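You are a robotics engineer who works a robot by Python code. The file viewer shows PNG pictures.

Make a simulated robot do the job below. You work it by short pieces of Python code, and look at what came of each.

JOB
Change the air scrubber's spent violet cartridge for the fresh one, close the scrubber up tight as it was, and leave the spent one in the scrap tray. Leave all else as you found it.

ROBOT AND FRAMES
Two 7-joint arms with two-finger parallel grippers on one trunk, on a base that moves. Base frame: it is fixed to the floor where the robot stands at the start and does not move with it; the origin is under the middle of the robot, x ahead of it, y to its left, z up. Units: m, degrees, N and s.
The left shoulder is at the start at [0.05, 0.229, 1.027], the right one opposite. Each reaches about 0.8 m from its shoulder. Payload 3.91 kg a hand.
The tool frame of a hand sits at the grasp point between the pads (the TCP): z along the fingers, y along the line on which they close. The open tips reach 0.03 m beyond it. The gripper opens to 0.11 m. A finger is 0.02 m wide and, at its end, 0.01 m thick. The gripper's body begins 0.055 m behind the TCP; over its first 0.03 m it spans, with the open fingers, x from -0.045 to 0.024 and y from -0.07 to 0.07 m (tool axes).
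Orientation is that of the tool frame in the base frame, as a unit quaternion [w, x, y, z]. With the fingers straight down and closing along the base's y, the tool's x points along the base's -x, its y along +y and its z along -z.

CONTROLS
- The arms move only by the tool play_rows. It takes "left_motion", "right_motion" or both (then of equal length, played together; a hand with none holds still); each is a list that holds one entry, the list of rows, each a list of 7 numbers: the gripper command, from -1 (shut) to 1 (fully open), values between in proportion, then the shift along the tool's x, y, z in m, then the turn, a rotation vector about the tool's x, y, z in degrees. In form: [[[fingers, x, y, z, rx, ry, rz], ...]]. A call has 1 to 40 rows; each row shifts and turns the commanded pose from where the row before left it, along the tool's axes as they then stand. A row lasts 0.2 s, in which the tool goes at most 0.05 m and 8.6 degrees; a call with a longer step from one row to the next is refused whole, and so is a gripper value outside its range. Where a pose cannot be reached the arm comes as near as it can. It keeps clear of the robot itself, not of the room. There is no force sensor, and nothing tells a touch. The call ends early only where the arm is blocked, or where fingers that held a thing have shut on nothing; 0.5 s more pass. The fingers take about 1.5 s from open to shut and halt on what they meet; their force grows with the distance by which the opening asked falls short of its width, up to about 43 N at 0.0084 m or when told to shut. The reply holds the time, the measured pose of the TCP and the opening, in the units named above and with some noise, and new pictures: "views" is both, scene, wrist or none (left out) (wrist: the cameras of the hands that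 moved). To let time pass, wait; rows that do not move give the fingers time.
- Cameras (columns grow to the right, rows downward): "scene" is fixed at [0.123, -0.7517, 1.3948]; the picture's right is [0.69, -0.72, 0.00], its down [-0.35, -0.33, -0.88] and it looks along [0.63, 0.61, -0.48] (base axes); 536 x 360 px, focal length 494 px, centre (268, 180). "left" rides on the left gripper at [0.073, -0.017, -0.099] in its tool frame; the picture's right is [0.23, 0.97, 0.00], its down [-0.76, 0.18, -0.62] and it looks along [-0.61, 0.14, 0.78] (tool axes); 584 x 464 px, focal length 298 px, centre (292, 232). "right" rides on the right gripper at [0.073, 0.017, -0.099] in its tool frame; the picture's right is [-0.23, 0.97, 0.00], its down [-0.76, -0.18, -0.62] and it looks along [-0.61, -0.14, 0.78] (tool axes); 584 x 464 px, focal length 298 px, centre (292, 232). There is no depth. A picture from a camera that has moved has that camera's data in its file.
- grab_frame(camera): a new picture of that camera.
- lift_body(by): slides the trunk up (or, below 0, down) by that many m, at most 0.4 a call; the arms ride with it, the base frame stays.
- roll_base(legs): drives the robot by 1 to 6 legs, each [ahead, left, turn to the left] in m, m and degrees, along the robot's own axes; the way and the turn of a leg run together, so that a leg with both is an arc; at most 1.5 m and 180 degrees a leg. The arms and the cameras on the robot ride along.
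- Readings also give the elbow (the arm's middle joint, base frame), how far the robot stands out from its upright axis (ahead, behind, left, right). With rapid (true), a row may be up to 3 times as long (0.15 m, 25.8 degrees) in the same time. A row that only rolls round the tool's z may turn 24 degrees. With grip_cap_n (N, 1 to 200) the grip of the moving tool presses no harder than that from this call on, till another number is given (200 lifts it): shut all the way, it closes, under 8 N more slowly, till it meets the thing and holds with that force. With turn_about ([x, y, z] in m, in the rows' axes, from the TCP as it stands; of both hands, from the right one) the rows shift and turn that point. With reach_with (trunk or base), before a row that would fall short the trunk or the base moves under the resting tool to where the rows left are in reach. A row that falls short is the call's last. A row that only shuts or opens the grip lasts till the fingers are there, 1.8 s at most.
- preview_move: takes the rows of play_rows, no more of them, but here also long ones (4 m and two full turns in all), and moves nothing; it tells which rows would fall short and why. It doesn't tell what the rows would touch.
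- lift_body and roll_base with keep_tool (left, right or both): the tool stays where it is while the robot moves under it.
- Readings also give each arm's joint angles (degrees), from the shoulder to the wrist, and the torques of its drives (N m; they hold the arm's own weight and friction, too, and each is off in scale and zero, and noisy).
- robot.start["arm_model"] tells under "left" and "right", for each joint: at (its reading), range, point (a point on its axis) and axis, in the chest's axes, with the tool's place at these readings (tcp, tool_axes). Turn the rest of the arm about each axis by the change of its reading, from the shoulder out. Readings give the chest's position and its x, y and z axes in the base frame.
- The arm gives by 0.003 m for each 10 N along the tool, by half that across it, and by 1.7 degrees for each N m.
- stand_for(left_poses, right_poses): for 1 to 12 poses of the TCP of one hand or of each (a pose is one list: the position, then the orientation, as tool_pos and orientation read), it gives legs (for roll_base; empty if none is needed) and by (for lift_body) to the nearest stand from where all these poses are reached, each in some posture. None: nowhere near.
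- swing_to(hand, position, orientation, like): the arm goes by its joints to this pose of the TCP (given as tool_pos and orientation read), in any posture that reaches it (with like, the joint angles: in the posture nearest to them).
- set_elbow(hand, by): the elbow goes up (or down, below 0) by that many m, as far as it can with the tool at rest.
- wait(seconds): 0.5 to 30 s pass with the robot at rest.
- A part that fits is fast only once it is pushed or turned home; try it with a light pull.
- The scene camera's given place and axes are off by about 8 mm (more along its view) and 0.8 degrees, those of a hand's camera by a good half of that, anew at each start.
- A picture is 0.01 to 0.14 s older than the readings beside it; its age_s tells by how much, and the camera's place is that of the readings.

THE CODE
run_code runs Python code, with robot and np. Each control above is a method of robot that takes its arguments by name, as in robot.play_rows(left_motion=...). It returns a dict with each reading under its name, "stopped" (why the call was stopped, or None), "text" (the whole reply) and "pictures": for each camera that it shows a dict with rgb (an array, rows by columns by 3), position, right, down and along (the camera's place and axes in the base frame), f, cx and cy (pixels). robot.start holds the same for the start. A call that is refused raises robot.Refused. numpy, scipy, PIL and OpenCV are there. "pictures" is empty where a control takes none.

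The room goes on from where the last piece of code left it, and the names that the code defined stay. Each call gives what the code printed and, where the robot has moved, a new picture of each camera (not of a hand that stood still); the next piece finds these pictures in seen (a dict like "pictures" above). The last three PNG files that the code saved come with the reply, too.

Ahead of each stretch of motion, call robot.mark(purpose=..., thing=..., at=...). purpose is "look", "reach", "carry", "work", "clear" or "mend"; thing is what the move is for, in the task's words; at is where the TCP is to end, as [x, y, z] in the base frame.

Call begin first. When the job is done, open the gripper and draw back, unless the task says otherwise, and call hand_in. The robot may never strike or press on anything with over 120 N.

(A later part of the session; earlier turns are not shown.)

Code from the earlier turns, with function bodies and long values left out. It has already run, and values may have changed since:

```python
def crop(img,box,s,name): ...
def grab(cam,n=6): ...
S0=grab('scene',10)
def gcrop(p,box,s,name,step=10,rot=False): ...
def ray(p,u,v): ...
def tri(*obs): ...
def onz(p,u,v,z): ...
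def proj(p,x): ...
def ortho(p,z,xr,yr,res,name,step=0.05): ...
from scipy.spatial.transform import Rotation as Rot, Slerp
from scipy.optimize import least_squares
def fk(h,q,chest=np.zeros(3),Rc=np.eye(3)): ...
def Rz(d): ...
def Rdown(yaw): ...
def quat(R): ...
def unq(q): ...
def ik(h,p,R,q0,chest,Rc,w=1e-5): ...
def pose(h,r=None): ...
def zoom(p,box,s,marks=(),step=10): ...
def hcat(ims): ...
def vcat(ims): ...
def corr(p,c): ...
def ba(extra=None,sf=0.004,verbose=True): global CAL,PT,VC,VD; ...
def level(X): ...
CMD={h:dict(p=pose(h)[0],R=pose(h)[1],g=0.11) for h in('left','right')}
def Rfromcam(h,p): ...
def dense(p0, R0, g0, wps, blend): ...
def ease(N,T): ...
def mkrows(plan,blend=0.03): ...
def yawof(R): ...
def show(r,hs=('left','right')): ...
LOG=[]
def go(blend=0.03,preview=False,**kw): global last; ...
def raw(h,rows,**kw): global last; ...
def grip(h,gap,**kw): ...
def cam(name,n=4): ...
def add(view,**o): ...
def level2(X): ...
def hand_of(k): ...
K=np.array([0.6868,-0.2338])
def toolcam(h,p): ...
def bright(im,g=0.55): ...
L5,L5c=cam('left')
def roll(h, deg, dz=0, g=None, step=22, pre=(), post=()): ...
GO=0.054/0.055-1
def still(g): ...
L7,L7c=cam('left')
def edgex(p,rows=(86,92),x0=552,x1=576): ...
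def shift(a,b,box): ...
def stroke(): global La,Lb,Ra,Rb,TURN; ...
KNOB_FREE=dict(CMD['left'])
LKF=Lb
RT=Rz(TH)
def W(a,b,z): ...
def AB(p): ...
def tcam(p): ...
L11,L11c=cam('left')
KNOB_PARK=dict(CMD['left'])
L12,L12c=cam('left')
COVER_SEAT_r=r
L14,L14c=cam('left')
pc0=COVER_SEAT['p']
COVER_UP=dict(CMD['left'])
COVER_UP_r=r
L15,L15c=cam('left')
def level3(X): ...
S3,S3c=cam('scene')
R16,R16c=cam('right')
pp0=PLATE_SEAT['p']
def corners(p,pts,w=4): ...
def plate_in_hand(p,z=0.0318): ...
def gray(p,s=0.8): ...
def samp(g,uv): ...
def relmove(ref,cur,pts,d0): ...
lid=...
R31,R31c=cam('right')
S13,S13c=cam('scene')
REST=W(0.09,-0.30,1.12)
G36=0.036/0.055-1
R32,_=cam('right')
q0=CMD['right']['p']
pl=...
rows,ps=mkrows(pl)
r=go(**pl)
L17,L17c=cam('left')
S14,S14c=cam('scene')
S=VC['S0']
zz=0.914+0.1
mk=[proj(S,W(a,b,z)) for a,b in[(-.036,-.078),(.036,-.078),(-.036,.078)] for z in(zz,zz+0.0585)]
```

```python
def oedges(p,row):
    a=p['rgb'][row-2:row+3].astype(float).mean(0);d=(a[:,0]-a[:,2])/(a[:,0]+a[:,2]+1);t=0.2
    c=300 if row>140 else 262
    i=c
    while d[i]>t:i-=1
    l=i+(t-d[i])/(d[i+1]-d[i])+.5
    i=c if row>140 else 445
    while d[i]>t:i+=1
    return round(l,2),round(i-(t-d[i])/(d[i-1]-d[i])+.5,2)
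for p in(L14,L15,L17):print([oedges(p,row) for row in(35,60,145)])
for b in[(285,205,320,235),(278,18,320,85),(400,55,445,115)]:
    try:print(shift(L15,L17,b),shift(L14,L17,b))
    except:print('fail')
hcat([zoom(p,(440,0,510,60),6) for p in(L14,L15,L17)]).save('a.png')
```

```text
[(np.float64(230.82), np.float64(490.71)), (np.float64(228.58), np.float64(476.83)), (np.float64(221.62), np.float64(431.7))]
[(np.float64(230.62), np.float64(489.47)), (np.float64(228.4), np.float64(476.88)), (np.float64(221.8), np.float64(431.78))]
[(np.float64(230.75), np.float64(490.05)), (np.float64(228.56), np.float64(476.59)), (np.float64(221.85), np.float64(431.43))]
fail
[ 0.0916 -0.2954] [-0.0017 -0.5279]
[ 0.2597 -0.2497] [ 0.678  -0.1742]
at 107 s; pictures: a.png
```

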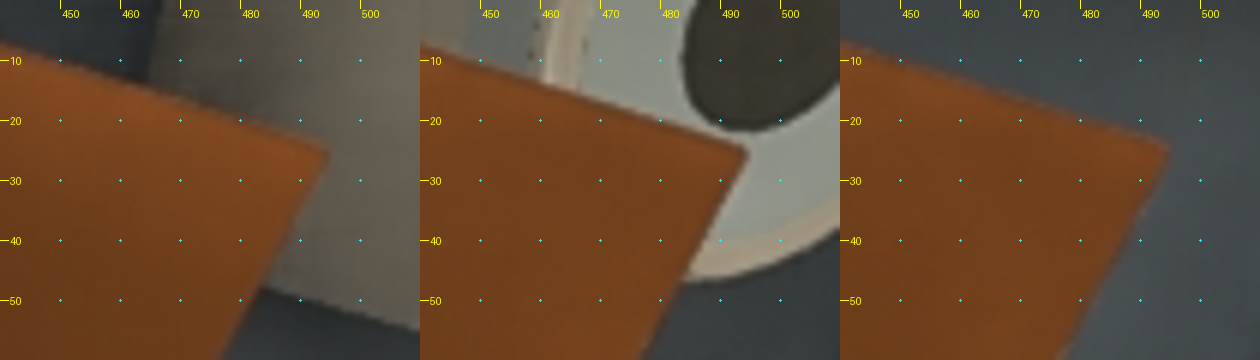

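```python
r=go(left=[dict(p=pc0+[0,0,0.046],v=0.02,b=0),dict(p=pc0+[0,0,0.030],v=0.008)])
assert not r['stopped'] and r['left_tool_pos'][2]-CMD['left']['p'][2]<0.0038
r=go(left=[dict(p=pc0+[0,0,0.009],v=0.007)])
L18,_=cam('left');S15,_=cam('scene')
assert not r['stopped'] and r['left_tool_pos'][2]-CMD['left']['p'][2]<0.0038
r=go(left=[dict(p=pc0+[0,0,-0.003],v=0.006)])
L19,L19c=cam('left');S16,S16c=cam('scene')
print(COVER_SEAT_r['left_tool_pos'])
hcat([zoom(p,(230,165,335,255),6.5) for p in(S0,S16)]).save('a.png')
hcat([zoom(p,(275,195,330,260),8) for p in(L14,L18,L19)]).save('b.png')
```

```text
rows 7
t 108.2 stopped None chest [0.3244, -0.0749, 1.178]
left [ 0.6874 -0.2353  1.0073] err mm [ 1.  -1.2  1.3] yaw -101.1 rot err [ 0.07 -0.09  0.  ] gap 0.072 
   q [115.2, -4.6, -113.2, 88.6, -62.1, 67.9, 172.0] tau [13.43, 3.37, 5.75, -2.09, -0.1, -0.07, 0.11] elbow [0.683, 0.0469, 1.301]
rows 5
t 109.7 stopped None chest [0.3244, -0.0749, 1.178]
left [ 0.6879 -0.2348  0.9871] err mm [ 1.5 -0.7  2.1] yaw -101.1 rot err [ 0.07 -0.09  0.  ] gap 0.072 
   q [113.4, -5.3, -115.0, 88.7, -63.7, 65.8, 172.6] tau [13.05, 2.63, 5.81, -2.66, -0.03, -0.13, 0.11] elbow [0.6875, 0.0404, 1.291]
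rows 4
t 110.5 stopped None chest [0.3241, -0.0748, 1.1779]
left [ 0.6873 -0.2352  0.977 ] err mm [ 0.9 -1.1  4. ] yaw -101.1 rot err [ 0.07 -0.09  0.  ] gap 0.072 
   q [113.5, -6.2, -117.0, 88.5, -63.0, 63.8, 172.2] tau [11.98, 2.96, 4.77, -2.15, 0.11, -0.13, 0.13] elbow [0.6825, 0.0362, 1.289]
[0.687, -0.2351, 0.977]
at 111 s; pictures: scene, left, a.png, b.png
```

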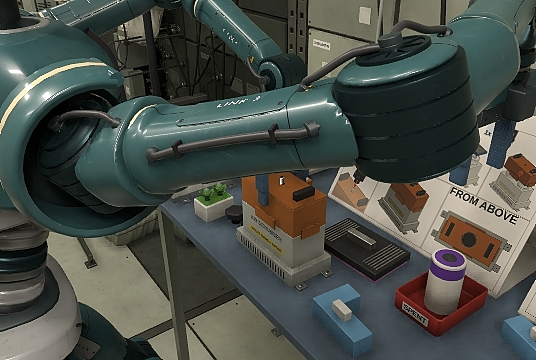

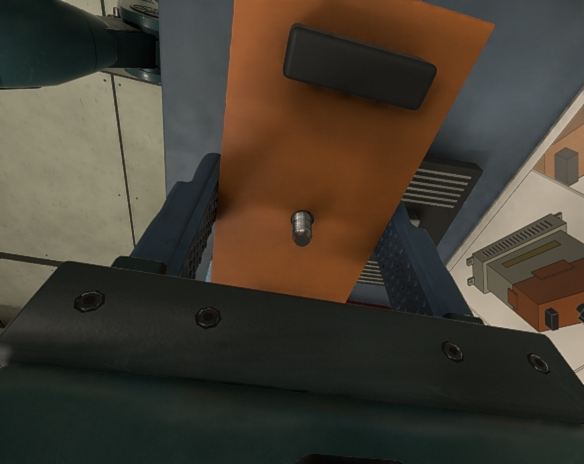

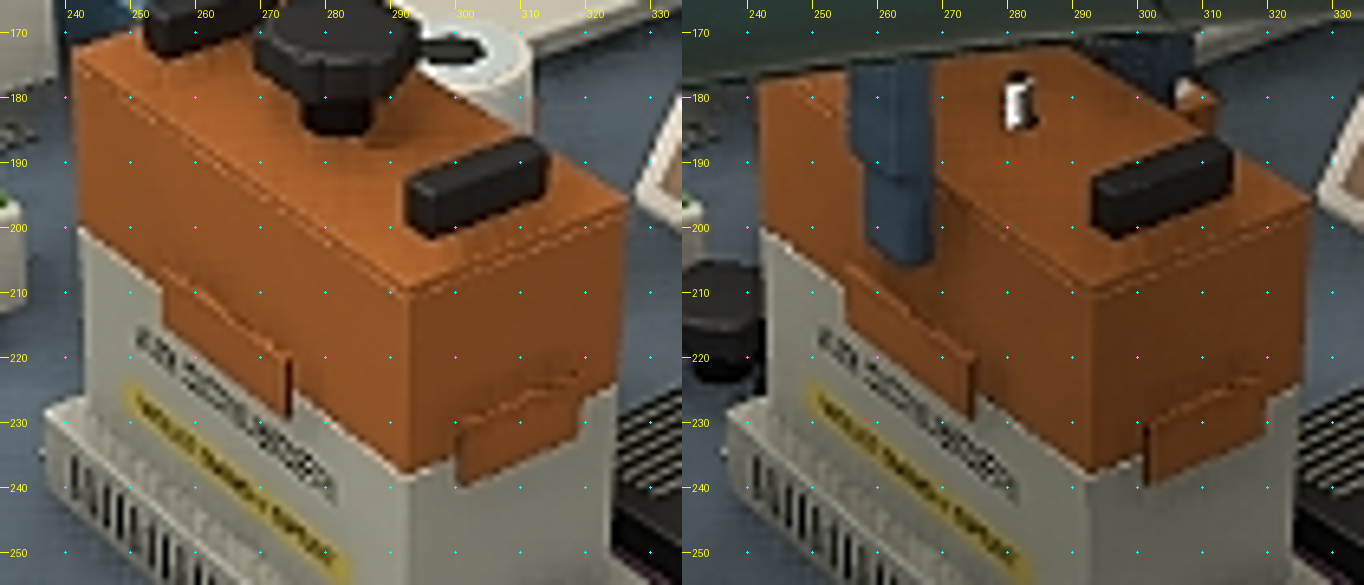

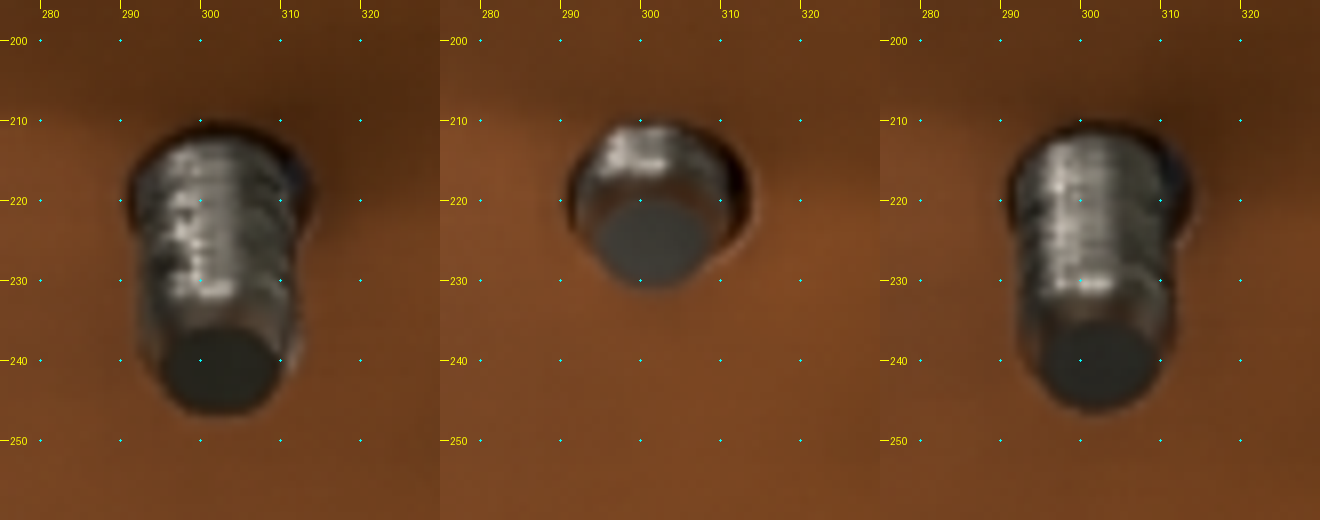

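```python
robot.mark(purpose='clear',thing='scrubber cover',at=[float(pc0[0]),float(pc0[1]),1.04])
G88=0.088/0.055-1
r=raw('left',[[G88,0,0,-0.003,0,0,0],still(G88)])
assert r['left_finger_gap']>0.083
kq=KNOB_PARK['p']
robot.mark(purpose='reach',thing='scrubber knob',at=[float(x) for x in kq])
r=go(left=[dict(p=pc0+[0,0,0.03],v=0.02,b=0),dict(p=pc0+[0,0,0.07],b=0.02),dict(p=W(-0.012,0.15,1.05),R=KNOB_PARK['R'],g=0.064,b=0.04),dict(p=kq+[0,0,0.05],g=0.054,b=0),dict(p=kq,v=0.016)])
L20,L20c=cam('left')
hcat([bright(ortho(toolcam('left',p),0.013,(-.033,.033),(-.033,.033),0.00015,None,0.01),0.45) for p in(LKF,L12,L20)]).save('a.png')
for ref in(L11,L12):
    try:print(shift(ref,L20,(270,200,335,245)),shift(ref,L20,(290,150,335,185)))
    except:print('fail')
```

```text
t 111.1 stopped None chest [0.3243, -0.0749, 1.1778]
left [ 0.6869 -0.2361  0.9775] err mm [ 0.5 -2.   1.5] yaw -101.1 rot err [ 0.23 -0.1   0.  ] gap 0.0879 
   q [113.6, -6.2, -116.9, 88.6, -62.9, 63.9, 172.2] tau [12.97, 3.34, 5.85, -1.98, -0.03, -0.01, 0.18] elbow [0.6825, 0.0362, 1.289]
rows 14
t 114.3 stopped None chest [0.3243, -0.0749, 1.1786]
left [ 0.7031 -0.09    0.8613] err mm [-0.  -0.4  1.5] yaw -118.3 rot err [-0.1  -0.06  0.09] gap 0.0543 
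   q [103.4, 14.3, -129.7, 108.1, -87.6, 51.7, 160.7] tau [12.73, 0.95, 5.39, -0.03, -0.1, -0.13, 0.18] elbow [0.7189, 0.1441, 1.2356]
[ 0.0864 -2.9058] [-1.1595 -3.5448]
[-0.4781 -1.6411] [-0.7401 -1.5908]
at 114 s; pictures: scene, left, a.png
```

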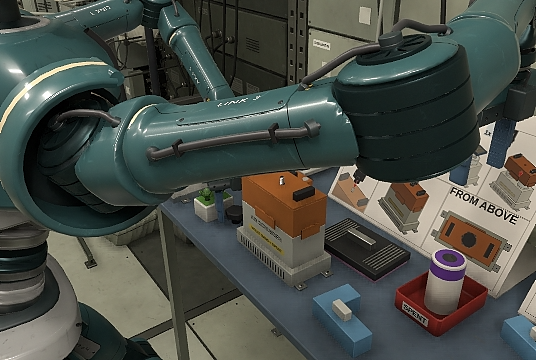

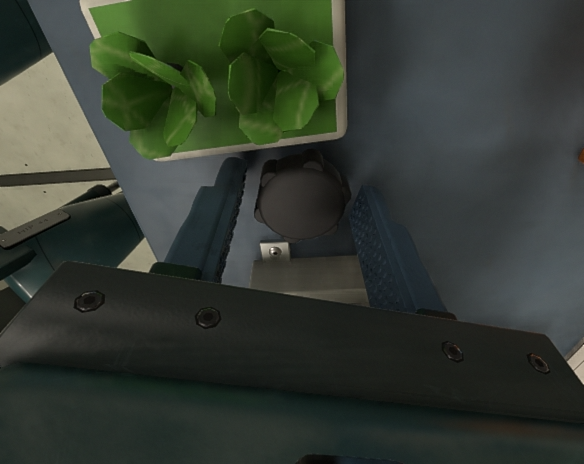

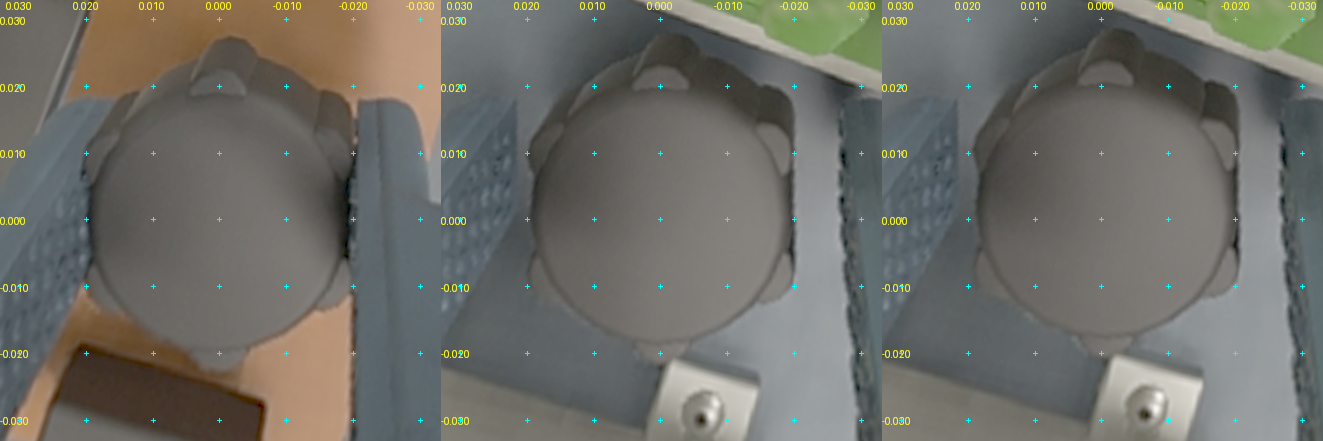

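```python
kf=KNOB_FREE['p']
robot.mark(purpose='carry',thing='scrubber knob onto the stud',at=[float(kf[0]),float(kf[1]),1.016])
r=raw('left',[[0.047/0.055-1,0.001,-0.0005,0.001,0,0,0],still(-1)])
L21,_=cam('left')
assert 0.037<r['left_finger_gap']<0.042
q0=CMD['left']['p']
r=go(left=[dict(p=q0+[0,0,0.04],v=0.02,b=0),dict(p=W(-0.012,0.15,1.06),b=0.04),dict(p=[kf[0],kf[1],1.056],b=0.015),dict(p=[kf[0],kf[1],1.032],v=0.012)])
L22,L22c=cam('left');S17,_=cam('scene')
hcat([bright(ortho(toolcam('left',p),0.013,(-.033,.033),(-.033,.033),0.00015,None,0.01),0.45) for p in(LKF,L21,L22)]).save('a.png')
LKFc=corr(LKF,CAL['left'])
lidL=lid[(np.arange(len(lid))//80)<55]
print(relmove(LKFc,L22,lidL,[0,0,0.0123]))
cov=np.array([W(a,b,0.9725) for a in np.r_[np.linspace(-.04,-.032,20),np.linspace(.032,.037,12)] for b in np.linspace(0.035,0.07,30)]+[W(a,b,0.9725) for a in np.linspace(-.036,-.028,10) for b in np.linspace(-.082,-.074,20)])
print(relmove(LKFc,L22,cov,[0,0,0.0123]))
hcat([ortho(toolcam('left',p),z-0.9725,(-.1,.1),(-.07,.07),0.00022,None,0.01) for p,z in((LKF,1.0197),(L22,r['left_tool_pos'][2]))]).save('b.png')
zoom(S17,(260,160,310,200),14).save('c.png')
```

```text
t 114.9 stopped None chest [0.3242, -0.0748, 1.1786]
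left [ 0.7052 -0.0893  0.8607] err mm [ 2.  -0.8  1.9] yaw -118.3 rot err [-0.1  -0.06  0.09] gap 0.0392 
   q [103.3, 14.6, -129.8, 108.2, -87.8, 51.6, 160.7] tau [12.68, 0.66, 4.52, 0.68, -0.06, -0.16, 0.18] elbow [0.7202, 0.1464, 1.234]
rows 13
t 117.9 stopped None chest [0.3243, -0.0749, 1.1781]
left [ 0.6877 -0.2338  1.0325] err mm [1.3 0.5 0.5] yaw -118.3 rot err [-0.1  -0.06  0.09] gap 0.0392 
   q [116.9, -3.3, -110.4, 88.3, -61.0, 71.1, 154.2] tau [12.29, 3.72, 5.52, -2.54, -0.07, -0.08, 0.06] elbow [0.6811, 0.0534, 1.3078]
(array([-0.83, -0.99, 13.57]), 3.0)
(array([-0.49, -1.1 , 12.52]), 3.5)
at 118 s; pictures: scene, left, a.png, b.png, c.png
```

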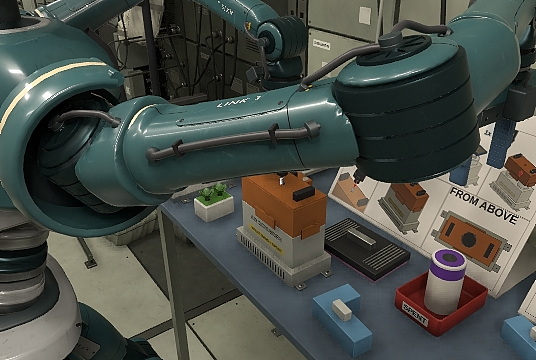

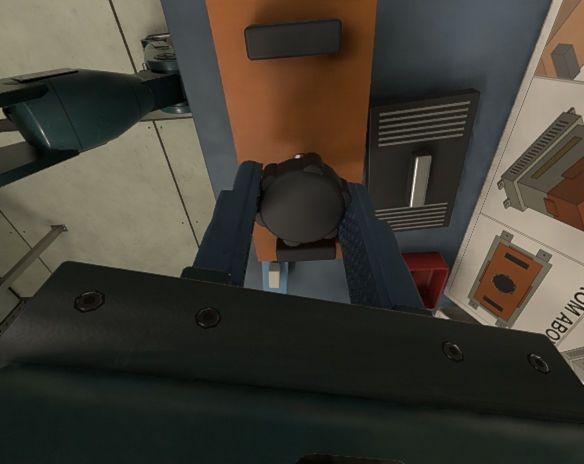

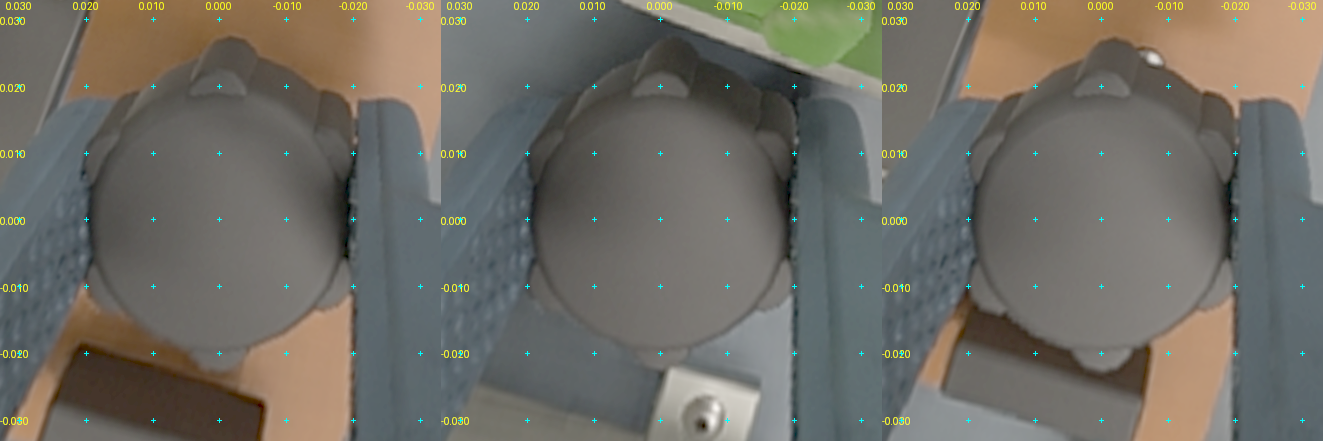

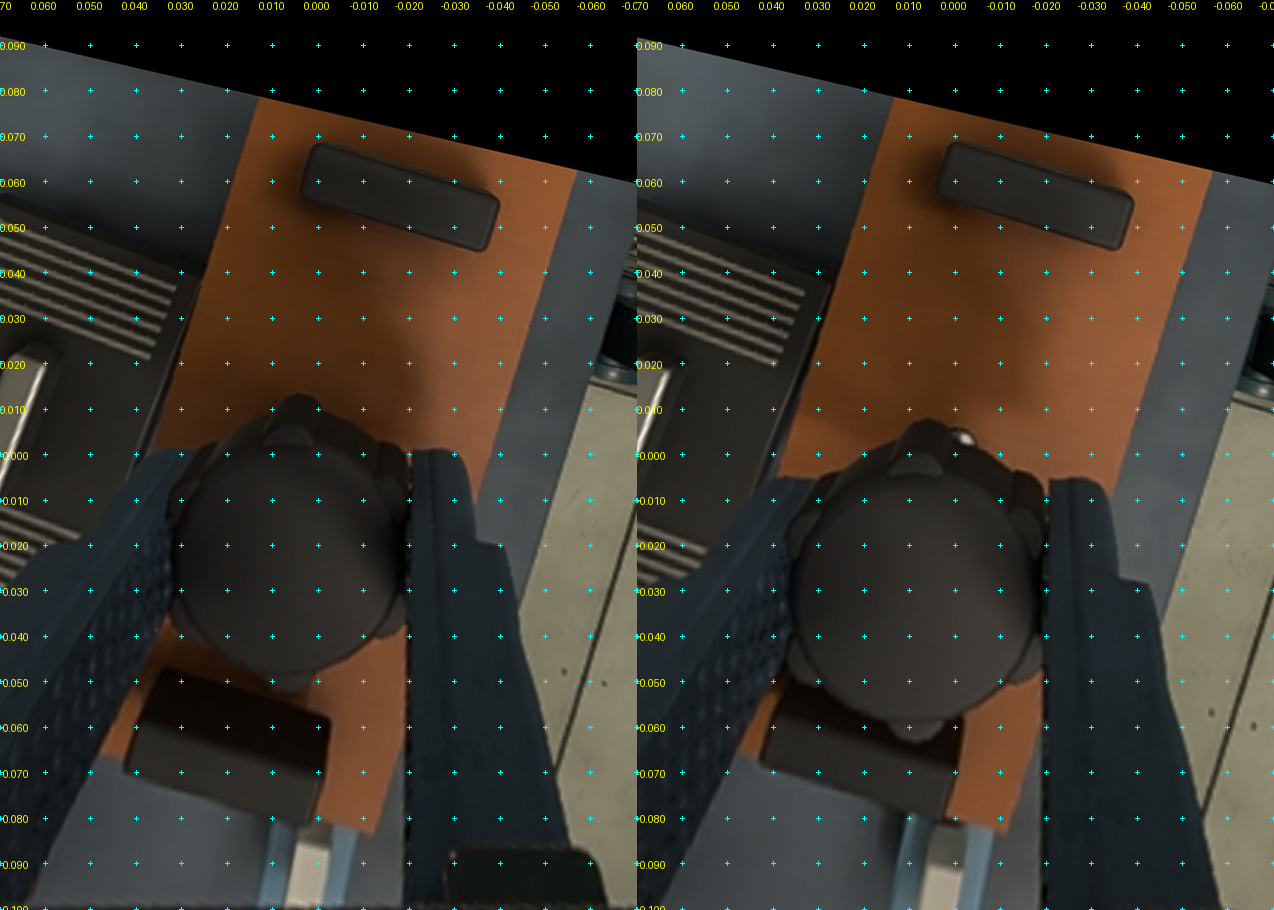

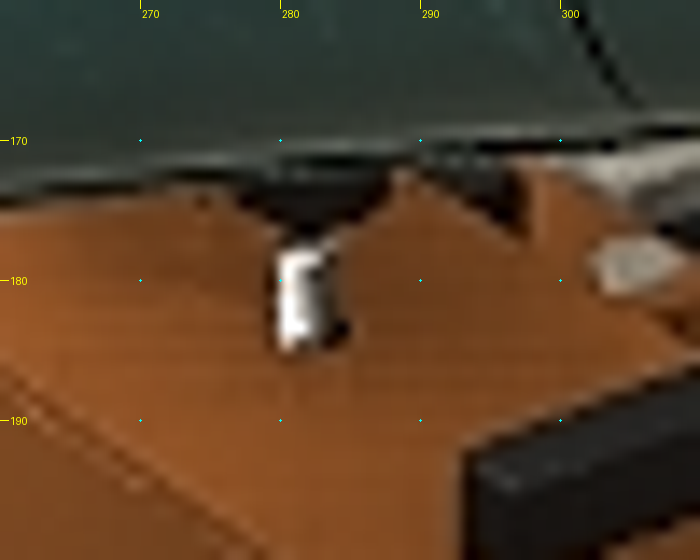

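```python
r=go(left=[dict(p=[kf[0]+0.0002,kf[1]+0.0003,1.0143],v=0.006)])
L23,_=cam('left');S18,_=cam('scene')
print(relmove(LKFc,L23,cov,[0,0,-0.003]),relmove(LKFc,L23,lidL,[0,0,-0.003]),shift(L22,L23,(305,148,335,182)))
hcat([zoom(p,(260,160,310,200),13) for p in(S0,S18)]).save('c.png')
```

```text
rows 5
t 119.3 stopped None chest [0.3239, -0.0748, 1.1777]
left [ 0.6869 -0.2355  1.0181] err mm [ 0.3 -1.5  3.8] yaw -118.3 rot err [0.   0.   0.09] gap 0.0392 
   q [115.5, -3.8, -111.6, 88.4, -62.0, 69.7, 154.6] tau [11.47, 1.75, 4.44, -1.98, -0.26, -0.66, 0.14] elbow [0.6827, 0.0506, 1.3032]
(array([-0.74,  1.  , -1.67]), 3.6) (array([-1.16, -0.46, -2.44]), 2.8) [ 0.2014 -0.2307]
at 119 s; pictures: scene, left, c.png
```

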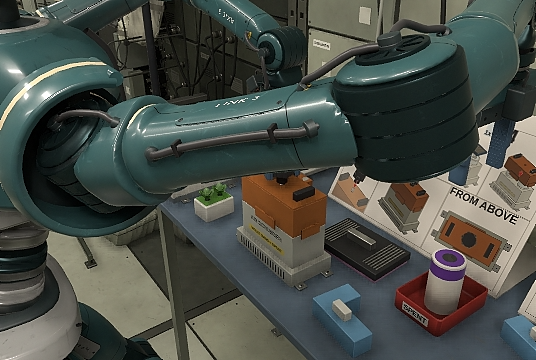

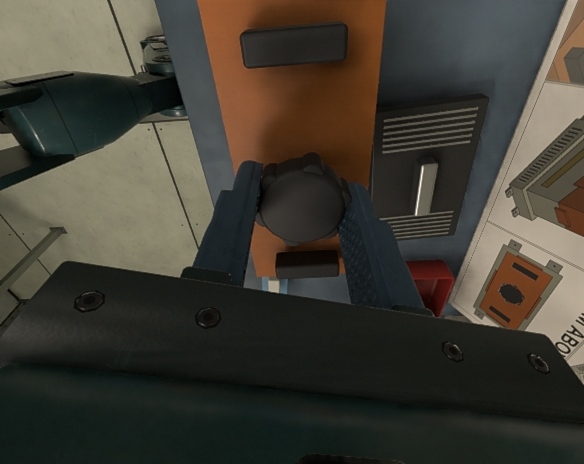

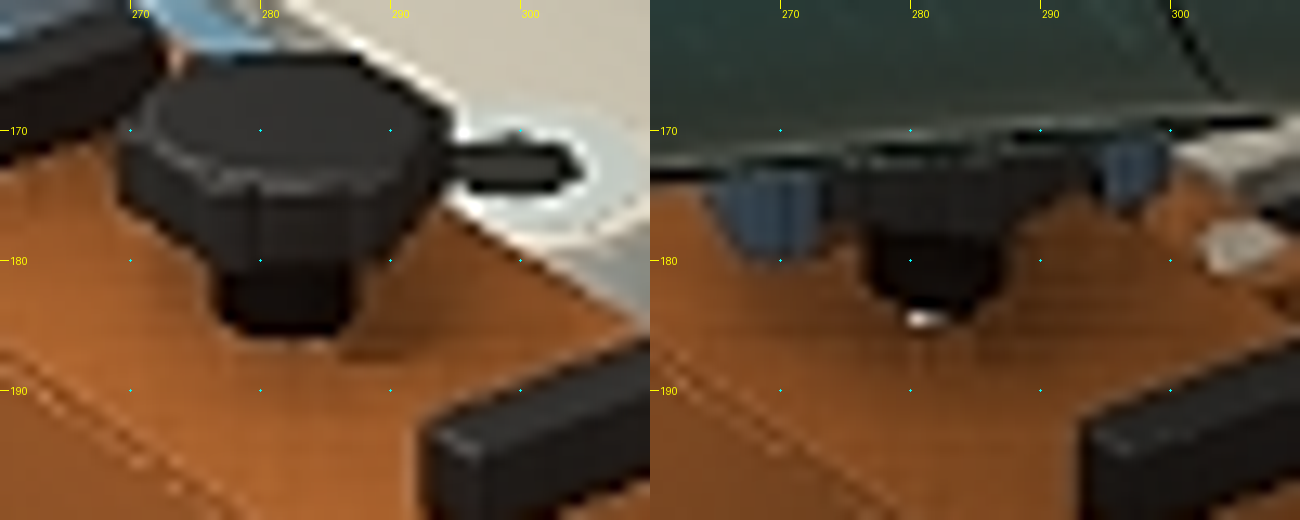

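```python
robot.mark(purpose='work',thing='scrubber knob (screw tight)',at=[float(kf[0]),float(kf[1]),1.013])
def hubv(p):
    a=p['rgb'][176:192,:,0].astype(float);o=[]
    for c in(277,278,285,286):
        col=a[:,c];bg=col[-5:].mean();dark=np.clip(1-(col[5:]-15)/(bg*0.85-15),0,1);o.append(181+dark[:7].sum())
    return np.round(o,2)
r=raw('left',roll('left',-300,0,step=20));IN=300
L24,_=cam('left');S19,_=cam('scene')
print(hubv(S0),hubv(S18),hubv(S19))
cov2=np.array([W(a,b,0.9725) for a in np.linspace(-.03,.03,30) for b in np.r_[np.linspace(0.074,0.082,15)]]+[W(a,b,0.9725) for a in np.linspace(-.034,-.01,20) for b in np.linspace(-.082,-.074,15)]+[W(a,b,0.914) for a in np.linspace(-.04,-.032,12) for b in np.r_[np.linspace(-.07,-.035,20),np.linspace(.035,.07,20)]])
print('vs L7 (280 deg out)',relmove(corr(L7,CAL['left']),L24,cov2,[0,0,0.002]),shift(L22,L24,(305,148,335,182)))
hcat([zoom(p,(265,165,300,195),12) for p in(S0,S18,S19)]).save('c.png')
```

```text
t 123.2 stopped None chest [0.3242, -0.0751, 1.1778]
left [ 0.6869 -0.2342  1.0172] err mm [ 0.3 -0.2  2.9] yaw -57.9 rot err [-0.1   0.06  0.5 ] gap 0.0392 
   q [96.5, 0.2, -91.6, 88.6, -83.4, 88.6, -139.0] tau [11.74, 1.09, 5.77, 0.09, -0.02, -0.32, 0.03] elbow [0.7125, 0.0628, 1.211]
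[184.93 185.43 185.94 185.62] [183.07 183.48 183.99 183.41] [183.05 183.04 184.26 184.27]
vs L7 (280 deg out) (array([-0.47,  0.62,  4.36]), 11.0) [0.5798 0.2441]
at 123 s; pictures: scene, left, c.png
```

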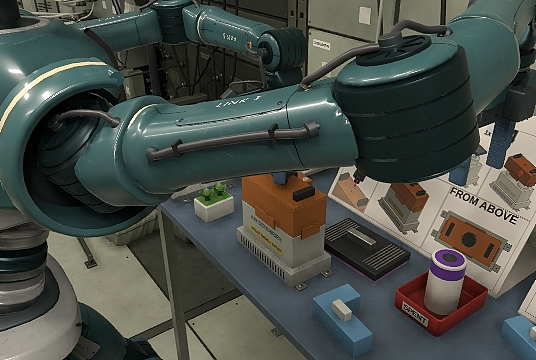

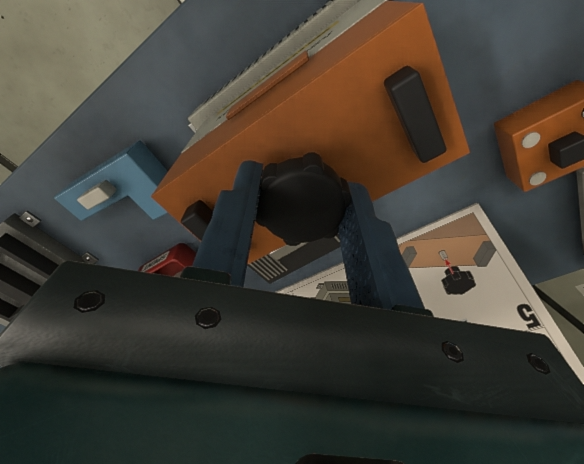

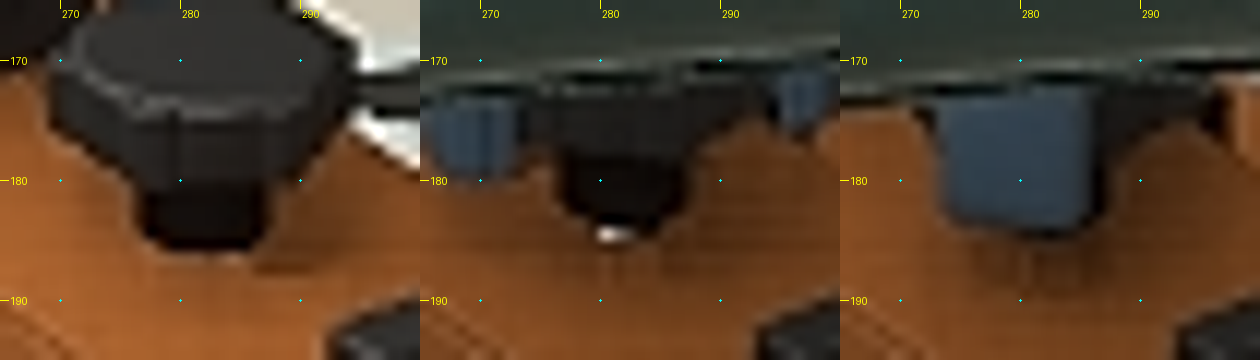

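```python
def regrip(deg=300):
    global Sx,Lx
    zg=1.0171-IN/360*0.00105
    dz=zg-CMD['left']['p'][2]
    r=raw('left',roll('left',deg,0,g=0.054,step=23.5,pre=[[GO,0,0,-dz,0,0,0],still(GO)],post=[still(-1)]))
    Sx,_=cam('scene');Lx,_=cam('left');print('IN',IN,'hub',hubv(Sx),hubv(Sx).mean(),'start',hubv(S18).mean(),'tight',hubv(S0).mean())
    assert not r['stopped'] and 0.037<r['left_finger_gap']<0.042
    return r
def screw(deg=300,step=20,dz=-0.002):
    global IN,Ly
    r=raw('left',roll('left',-deg,dz,step=step));IN+=deg
    Ly,_=cam('left');e=Rot.from_matrix(pose('left')[1]@CMD['left']['R'].T).as_rotvec(degrees=True)[2]
    return r,e
SS=[]
regrip();SS.append(Sx)
r,e=screw()
assert not r['stopped'] and abs(e)<1.2 and r['left_finger_gap']<0.0405
regrip();SS.append(Sx)
if hubv(Sx).mean()>hubv(S18).mean()+0.5: r,e=screw()
hcat([zoom(p,(265,165,300,195),9) for p in[S0,S18]+SS]).save('c.png')
```

```text
t 128.0 stopped None chest [0.3244, -0.0753, 1.1773]
left [ 0.6867 -0.2356  1.017 ] err mm [ 0.1 -1.6  0.8] yaw -118.0 rot err [ 0.12 -0.2   0.41] gap 0.0392 
   q [115.4, -3.9, -111.6, 88.6, -62.4, 69.6, 155.2] tau [12.42, 3.41, 6.07, -2.58, -0.01, -0.08, 0.11] elbow [0.683, 0.0525, 1.3031]
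IN 300 hub [183.51 183.9  184.4  183.69] 183.875 start 183.48749999999998 tight 185.48
t 131.8 stopped None chest [0.3244, -0.0752, 1.1778]
left [ 0.6875 -0.2347  1.0155] err mm [ 0.9 -0.7  1.3] yaw -58.3 rot err [0.   0.   0.15] gap 0.0392 
   q [96.9, 0.0, -92.2, 88.5, -83.1, 88.1, -139.2] tau [12.91, 0.71, 6.82, 0.08, 0.0, 0.03, -0.01] elbow [0.7133, 0.0629, 1.2151]
t 136.5 stopped None chest [0.3232, -0.075, 1.1775]
left [ 0.6872 -0.2357  1.0159] err mm [ 0.6 -1.7  0.6] yaw -118.0 rot err [0.   0.   0.41] gap 0.0392 
   q [115.1, -3.6, -111.3, 88.6, -62.6, 69.8, 155.1] tau [12.56, 2.91, 5.45, -2.4, -0.05, 0.0, 0.06] elbow [0.6861, 0.0507, 1.3009]
IN 600 hub [183.95 184.26 184.79 184.51] 184.3775 start 183.48749999999998 tight 185.48
t 140.5 stopped None chest [0.3231, -0.075, 1.1778]
left [ 0.687  -0.2349  1.0163] err mm [ 0.4 -0.9  2.9] yaw -58.3 rot err [-0.21 -0.14  0.09] gap 0.0392 
   q [96.2, 0.2, -91.5, 88.7, -83.9, 88.6, -139.3] tau [12.19, 0.66, 6.07, -0.2, -0.15, 0.01, 0.09] elbow [0.7134, 0.0651, 1.2092]
at 140 s; pictures: scene, c.png
```

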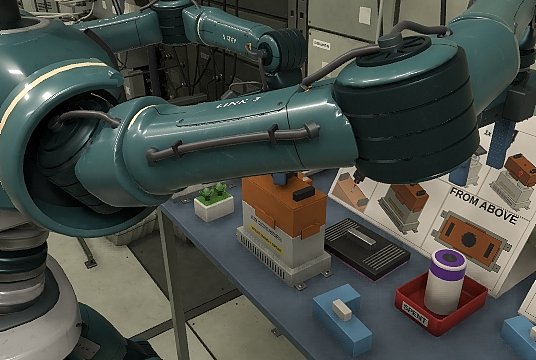

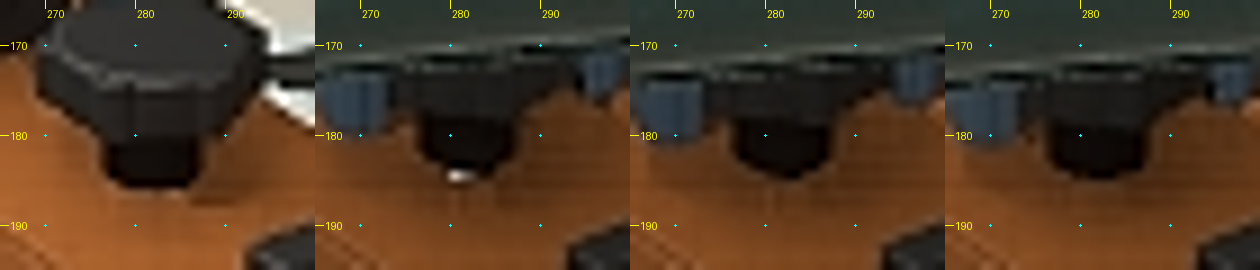

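```python
regrip();SS.append(Sx)
r,e=screw(step=20)
hcat([zoom(p,(265,165,300,195),8) for p in[S0,S18]+SS]).save('c.png')
hcat([bright(ortho(toolcam('left',p),0.013,(-.033,.033),(-.033,.033),0.00012,None,0.01),0.45) for p in(Lx,Ly)]).save('a.png')
```

```text
t 145.2 stopped None chest [0.323, -0.0748, 1.177]
left [ 0.6862 -0.2348  1.0157] err mm [-0.4 -0.8  1.2] yaw -117.9 rot err [ 0.06 -0.1   0.5 ] gap 0.0392 
   q [114.5, -3.6, -110.6, 88.4, -63.3, 70.6, 155.6] tau [12.73, 3.56, 6.03, -2.94, -0.4, -0.46, 0.11] elbow [0.6861, 0.0517, 1.2957]
IN 900 hub [184.58 185.01 185.2  184.83] 184.905 start 183.48749999999998 tight 185.48
t 149.0 stopped None chest [0.3231, -0.075, 1.1773]
left [ 0.6867 -0.2351  1.0162] err mm [ 0.1 -1.1  3.7] yaw -58.2 rot err [0.06 0.1  0.25] gap 0.0392 
   q [96.6, 0.0, -91.8, 88.4, -83.3, 88.5, -139.2] tau [11.72, 0.58, 6.11, 0.04, -0.04, -0.14, 0.06] elbow [0.7145, 0.0655, 1.2139]
at 149 s; pictures: scene, c.png, a.png
```

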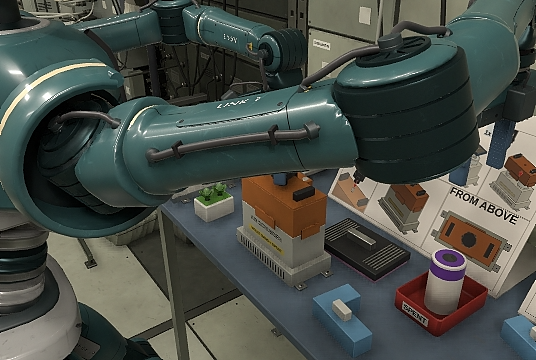

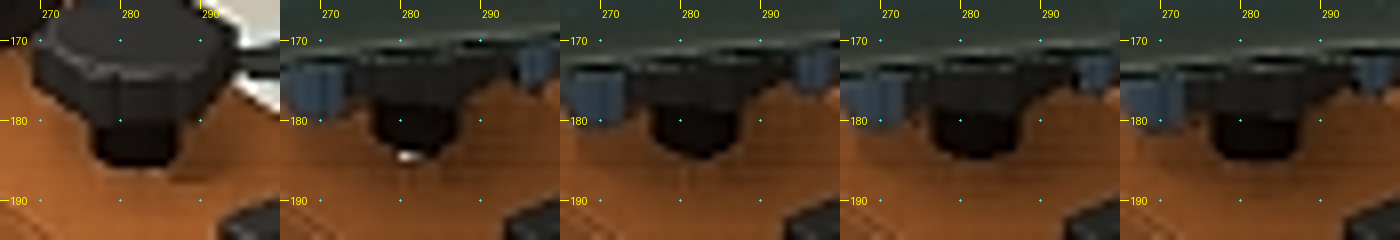

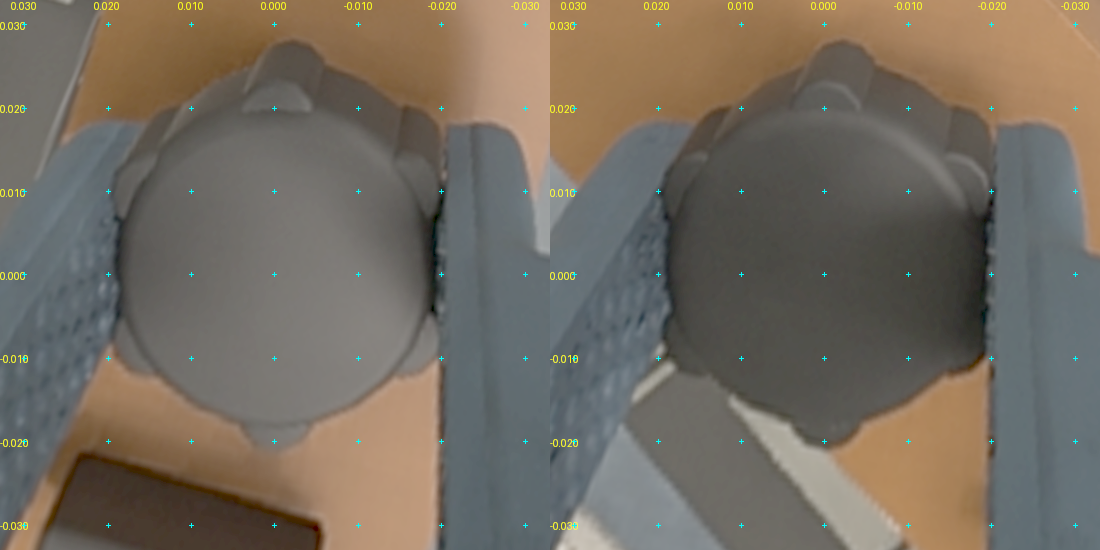

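```python
regrip();SS.append(Sx)
for i in range(8):
    r=raw('left',[[-1,0,0,0.0001,0,0,9],[-1,0,0,0.0001,0,0,11]]);IN+=20
    e=Rot.from_matrix(pose('left')[1]@CMD['left']['R'].T).as_rotvec(degrees=True)[2];tq=r['left_joint torques'][6]
    print('IN',IN,'lag',round(e,2),'tau7',tq)
    if r['stopped'] or e>1.0 or tq<-0.2 or r['left_finger_gap']>0.0402:break
Ly,_=cam('left');Sy,_=cam('scene')
hcat([zoom(p,(265,165,300,195),10) for p in[S0,Sx,Sy]]).save('c.png')
hcat([bright(ortho(toolcam('left',p),0.013,(-.033,.033),(-.033,.033),0.00012,None,0.01),0.45) for p in(Lx,Ly)]).save('a.png')
```

```text
t 153.7 stopped None chest [0.323, -0.0748, 1.1778]
left [ 0.6861 -0.234   1.0164] err mm [-0.5  0.   2.8] yaw -117.9 rot err [0.1  0.06 0.5 ] gap 0.0392 
   q [113.9, -3.3, -110.2, 88.5, -63.9, 70.9, 155.7] tau [12.95, 3.47, 6.22, -3.04, -0.3, -0.33, 0.06] elbow [0.6872, 0.0527, 1.296]
IN 1200 hub [184.73 185.11 185.34 185.06] 185.06 start 183.48749999999998 tight 185.48
t 154.5 stopped None chest [0.3231, -0.0747, 1.1778]
left [ 0.686  -0.2339  1.0163] err mm [-0.6  0.1  2.9] yaw -137.8 rot err [0.11 0.04 0.6 ] gap 0.0392 
   q [112.0, -2.7, -108.2, 88.5, -66.4, 72.9, 136.9] tau [13.08, 3.04, 6.67, -2.62, -0.54, -0.46, 0.11] elbow [0.6927, 0.0511, 1.2871]
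IN 1220 lag 0.6 tau7 0.11
t 155.3 stopped None chest [0.323, -0.0748, 1.1778]
left [ 0.6859 -0.2338  1.0162] err mm [-0.7  0.2  3. ] yaw -158.1 rot err [0.23 0.04 0.3 ] gap 0.0392 
   q [110.1, -2.1, -106.2, 88.5, -68.6, 74.7, 117.4] tau [12.64, 3.05, 6.72, -2.36, -0.5, -0.42, 0.05] elbow [0.6975, 0.0526, 1.2769]
IN 1240 lag 0.3 tau7 0.05
t 156.0 stopped None chest [0.323, -0.0748, 1.1778]
left [ 0.6859 -0.2336  1.0161] err mm [-0.7  0.4  3.1] yaw -177.8 rot err [0.11 0.   0.58] gap 0.0392 
   q [108.4, -1.6, -104.4, 88.6, -70.6, 76.4, 98.4] tau [12.63, 3.14, 6.84, -2.2, -0.54, -0.44, 0.07] elbow [0.6998, 0.0569, 1.2684]
IN 1260 lag 0.58 tau7 0.07
t 156.7 stopped None chest [0.3229, -0.0747, 1.1778]
left [ 0.6859 -0.2335  1.0161] err mm [-0.7  0.5  3.3] yaw 162.3 rot err [ 0.09 -0.13  0.68] gap 0.0392 
   q [106.8, -1.2, -102.7, 88.6, -72.5, 78.0, 78.9] tau [12.27, 2.47, 6.2, -1.89, -0.48, -0.62, 0.02] elbow [0.7021, 0.0563, 1.2636]
IN 1280 lag 0.68 tau7 0.02
t 157.5 stopped None chest [0.323, -0.0746, 1.1778]
left [ 0.6878 -0.2331  1.0169] err mm [1.2 0.9 4.3] yaw 142.2 rot err [ 0.11 -0.04  0.59] gap 0.0392 
   q [105.3, -0.9, -101.2, 88.6, -74.1, 79.5, 59.5] tau [12.24, 2.07, 6.46, -1.69, -0.47, -0.62, 0.08] elbow [0.7066, 0.06, 1.257]
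IN 1300 lag 0.59 tau7 0.08
t 158.2 stopped None chest [0.3229, -0.0746, 1.1778]
left [ 0.6879 -0.233   1.0168] err mm [1.3 1.  4.4] yaw 122.4 rot err [0.   0.   0.76] gap 0.0392 
   q [104.0, -0.6, -99.7, 88.7, -75.6, 80.9, 40.0] tau [12.44, 1.81, 6.52, -1.66, -0.51, -0.63, 0.1] elbow [0.7091, 0.0614, 1.2513]
IN 1320 lag 0.76 tau7 0.1
t 158.9 stopped None chest [0.3229, -0.0747, 1.1778]
left [ 0.6881 -0.233   1.0168] err mm [1.5 1.  4.6] yaw 102.3 rot err [ 0.09 -0.07  0.74] gap 0.0392 
   q [102.7, -0.4, -98.4, 88.7, -77.0, 82.1, 20.2] tau [12.55, 2.03, 6.16, -1.83, -0.54, -0.54, 0.11] elbow [0.7081, 0.0622, 1.2432]
IN 1340 lag 0.74 tau7 0.11
t 159.6 stopped None chest [0.3231, -0.0745, 1.1778]
left [ 0.6882 -0.233   1.0167] err mm [1.6 1.  4.7] yaw 82.5 rot err [ 0.07 -0.09  0.86] gap 0.0392 
   q [101.5, -0.3, -97.2, 88.7, -78.3, 83.3, 0.6] tau [12.31, 1.04, 7.36, -1.38, -0.24, -0.85, 0.04] elbow [0.7123, 0.0623, 1.2379]
IN 1360 lag 0.86 tau7 0.04
at 160 s; pictures: scene, left, c.png, a.png
```

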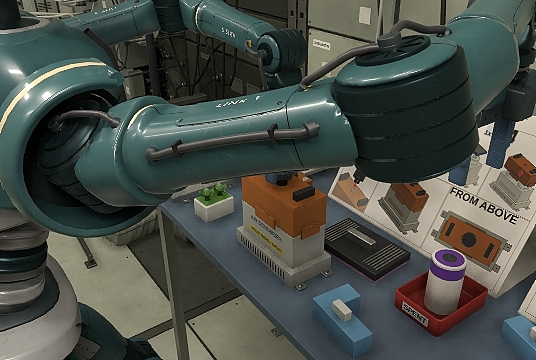

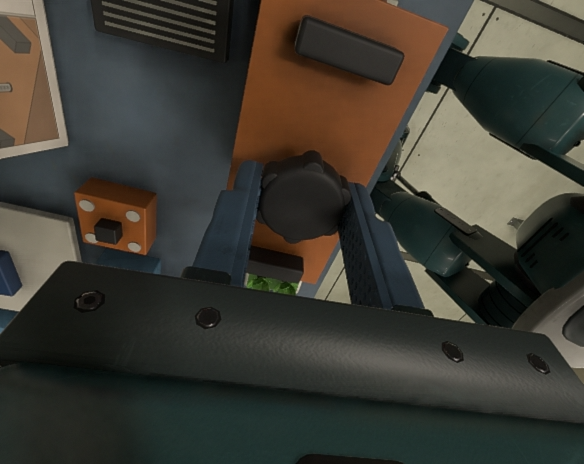

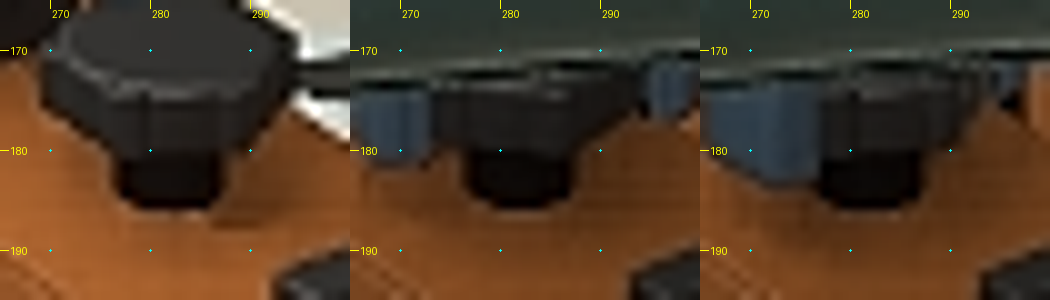

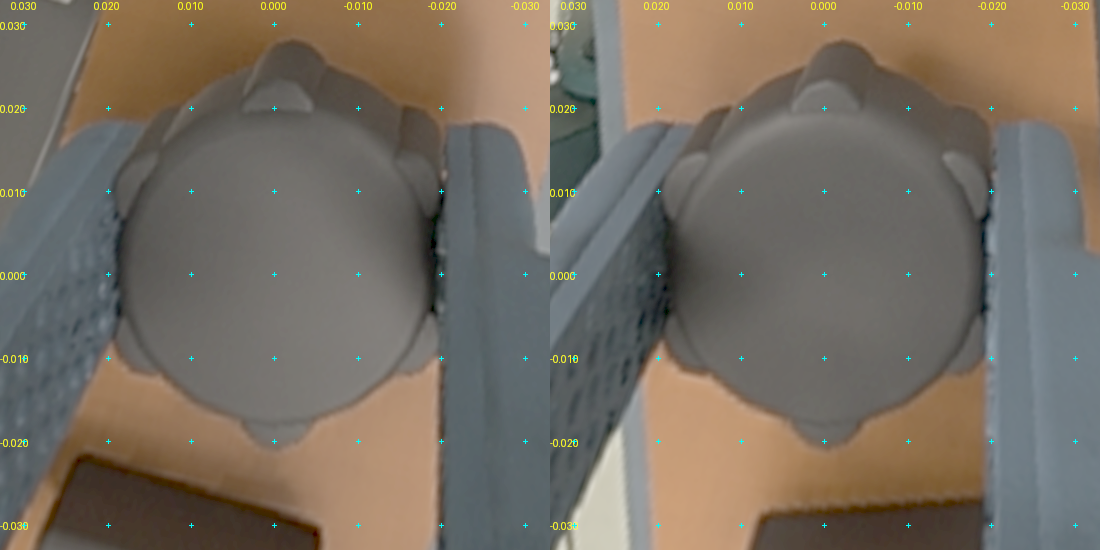

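```python
def relmove6(ref,cur,pts,d0,prior=0.3):
    g0=gray(ref);g1=gray(cur);a=samp(g0,proj(ref,pts));c=np.array([*K,1.013])
    def f(x):
        Rm=Rot.from_rotvec(x[5:8],degrees=True).as_matrix()
        return np.r_[samp(g1,proj(ref,(pts-x[:3]/1000-c)@Rm+c))*x[3]+x[4]-a,x[5:7]/prior*20]
    s=least_squares(f,np.r_[np.array(d0)*1000+0.01,1,0.1,0.01,0.01,0.5],loss='soft_l1',f_scale=5)
    return (RT.T@s.x[:3]).round(2),s.x[5:].round(2),round(float(np.std(s.fun)),1)
L5c=corr(L5,CAL['left'])
cov3=np.array([W(a,b,0.9725) for a in np.r_[np.linspace(-.038,-.033,12),np.linspace(.032,.039,12)] for b in np.linspace(-0.065,-0.025,30)]+[W(a,b,0.9725) for a in np.linspace(-.036,-.027,10) for b in np.linspace(.074,.081,20)]+[W(a,b,0.9725) for a in np.linspace(-.036,-.024,12) for b in np.linspace(-.080,-.074,20)])
print('hand vs L5',relmove6(L5c,Ly,cov3,[0,0,0.002]))
def knob_in_hand(ref,cur):
    c=toolcam('left',ref);g0=gray(ref);g1=gray(cur)
    return [shift(ref,cur,b).round(2) for b in[(298,147,332,166),(276,232,312,247)]]
print(knob_in_hand(L5,Ly))
c=toolcam('left',L5)
for X in([0.0227,0,0.026],[-0.0227,0,0.014]):
    X=np.array(X);print(proj(c,X),proj(c,X+[0.001,0,0])-proj(c,X),proj(c,X+[0,0,0.001])-proj(c,X))
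hcat([bright(zoom(p,(230,140,380,300),4.5)) for p in(L5,Ly)]).save('a.png')
hcat([bright(zoom(p,(270,165,295,192),9,step=5),0.5) for p in[S0]+SS+[Sy]]).save('b.png')
for l in LOG[-18:]:print(l['t'],l['left_tool_pos'][2],round(fk('left',l['left_joint angles'],np.array(l['chest position']),np.array(l['chest axes']).T)[0][2],4),l['chest position'][2],l['left_joint torques'])
```

```text
hand vs L5 (array([-0.1 , -0.32,  2.46]), array([0.49, 0.  , 0.8 ]), 3.4)
[array([-1.78, -3.05]), array([ 1.41, -3.64])]
[313.8505 150.9765] [ 0.6207 -2.1248] [-0.112  -0.9406]
[290.449  245.1037] [ 0.4474 -1.474 ] [ 0.0237 -1.3157]
117.9 1.0325 1.0341 1.1781 [12.29, 3.72, 5.52, -2.54, -0.07, -0.08, 0.06]
119.3 1.0181 1.0187 1.1777 [11.47, 1.75, 4.44, -1.98, -0.26, -0.66, 0.14]
123.2 1.0172 1.0174 1.1778 [11.74, 1.09, 5.77, 0.09, -0.02, -0.32, 0.03]
128.0 1.017 1.0168 1.1773 [12.42, 3.41, 6.07, -2.58, -0.01, -0.08, 0.11]
131.8 1.0155 1.0162 1.1778 [12.91, 0.71, 6.82, 0.08, 0.0, 0.03, -0.01]
136.5 1.0159 1.0173 1.1775 [12.56, 2.91, 5.45, -2.4, -0.05, 0.0, 0.06]
140.5 1.0163 1.0161 1.1778 [12.19, 0.66, 6.07, -0.2, -0.15, 0.01, 0.09]
145.2 1.0157 1.0172 1.177 [12.73, 3.56, 6.03, -2.94, -0.4, -0.46, 0.11]
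149.0 1.0162 1.0163 1.1773 [11.72, 0.58, 6.11, 0.04, -0.04, -0.14, 0.06]
153.7 1.0164 1.0168 1.1778 [12.95, 3.47, 6.22, -3.04, -0.3, -0.33, 0.06]
154.5 1.0163 1.0165 1.1778 [13.08, 3.04, 6.67, -2.62, -0.54, -0.46, 0.11]
155.3 1.0162 1.0164 1.1778 [12.64, 3.05, 6.72, -2.36, -0.5, -0.42, 0.05]
156.0 1.0161 1.0163 1.1778 [12.63, 3.14, 6.84, -2.2, -0.54, -0.44, 0.07]
156.7 1.0161 1.0164 1.1778 [12.27, 2.47, 6.2, -1.89, -0.48, -0.62, 0.02]
157.5 1.0169 1.0159 1.1778 [12.24, 2.07, 6.46, -1.69, -0.47, -0.62, 0.08]
158.2 1.0168 1.0165 1.1778 [12.44, 1.81, 6.52, -1.66, -0.51, -0.63, 0.1]
158.9 1.0168 1.016 1.1778 [12.55, 2.03, 6.16, -1.83, -0.54, -0.54, 0.11]
159.6 1.0167 1.0156 1.1778 [12.31, 1.04, 7.36, -1.38, -0.24, -0.85, 0.04]
at 160 s; pictures: a.png, b.png
```

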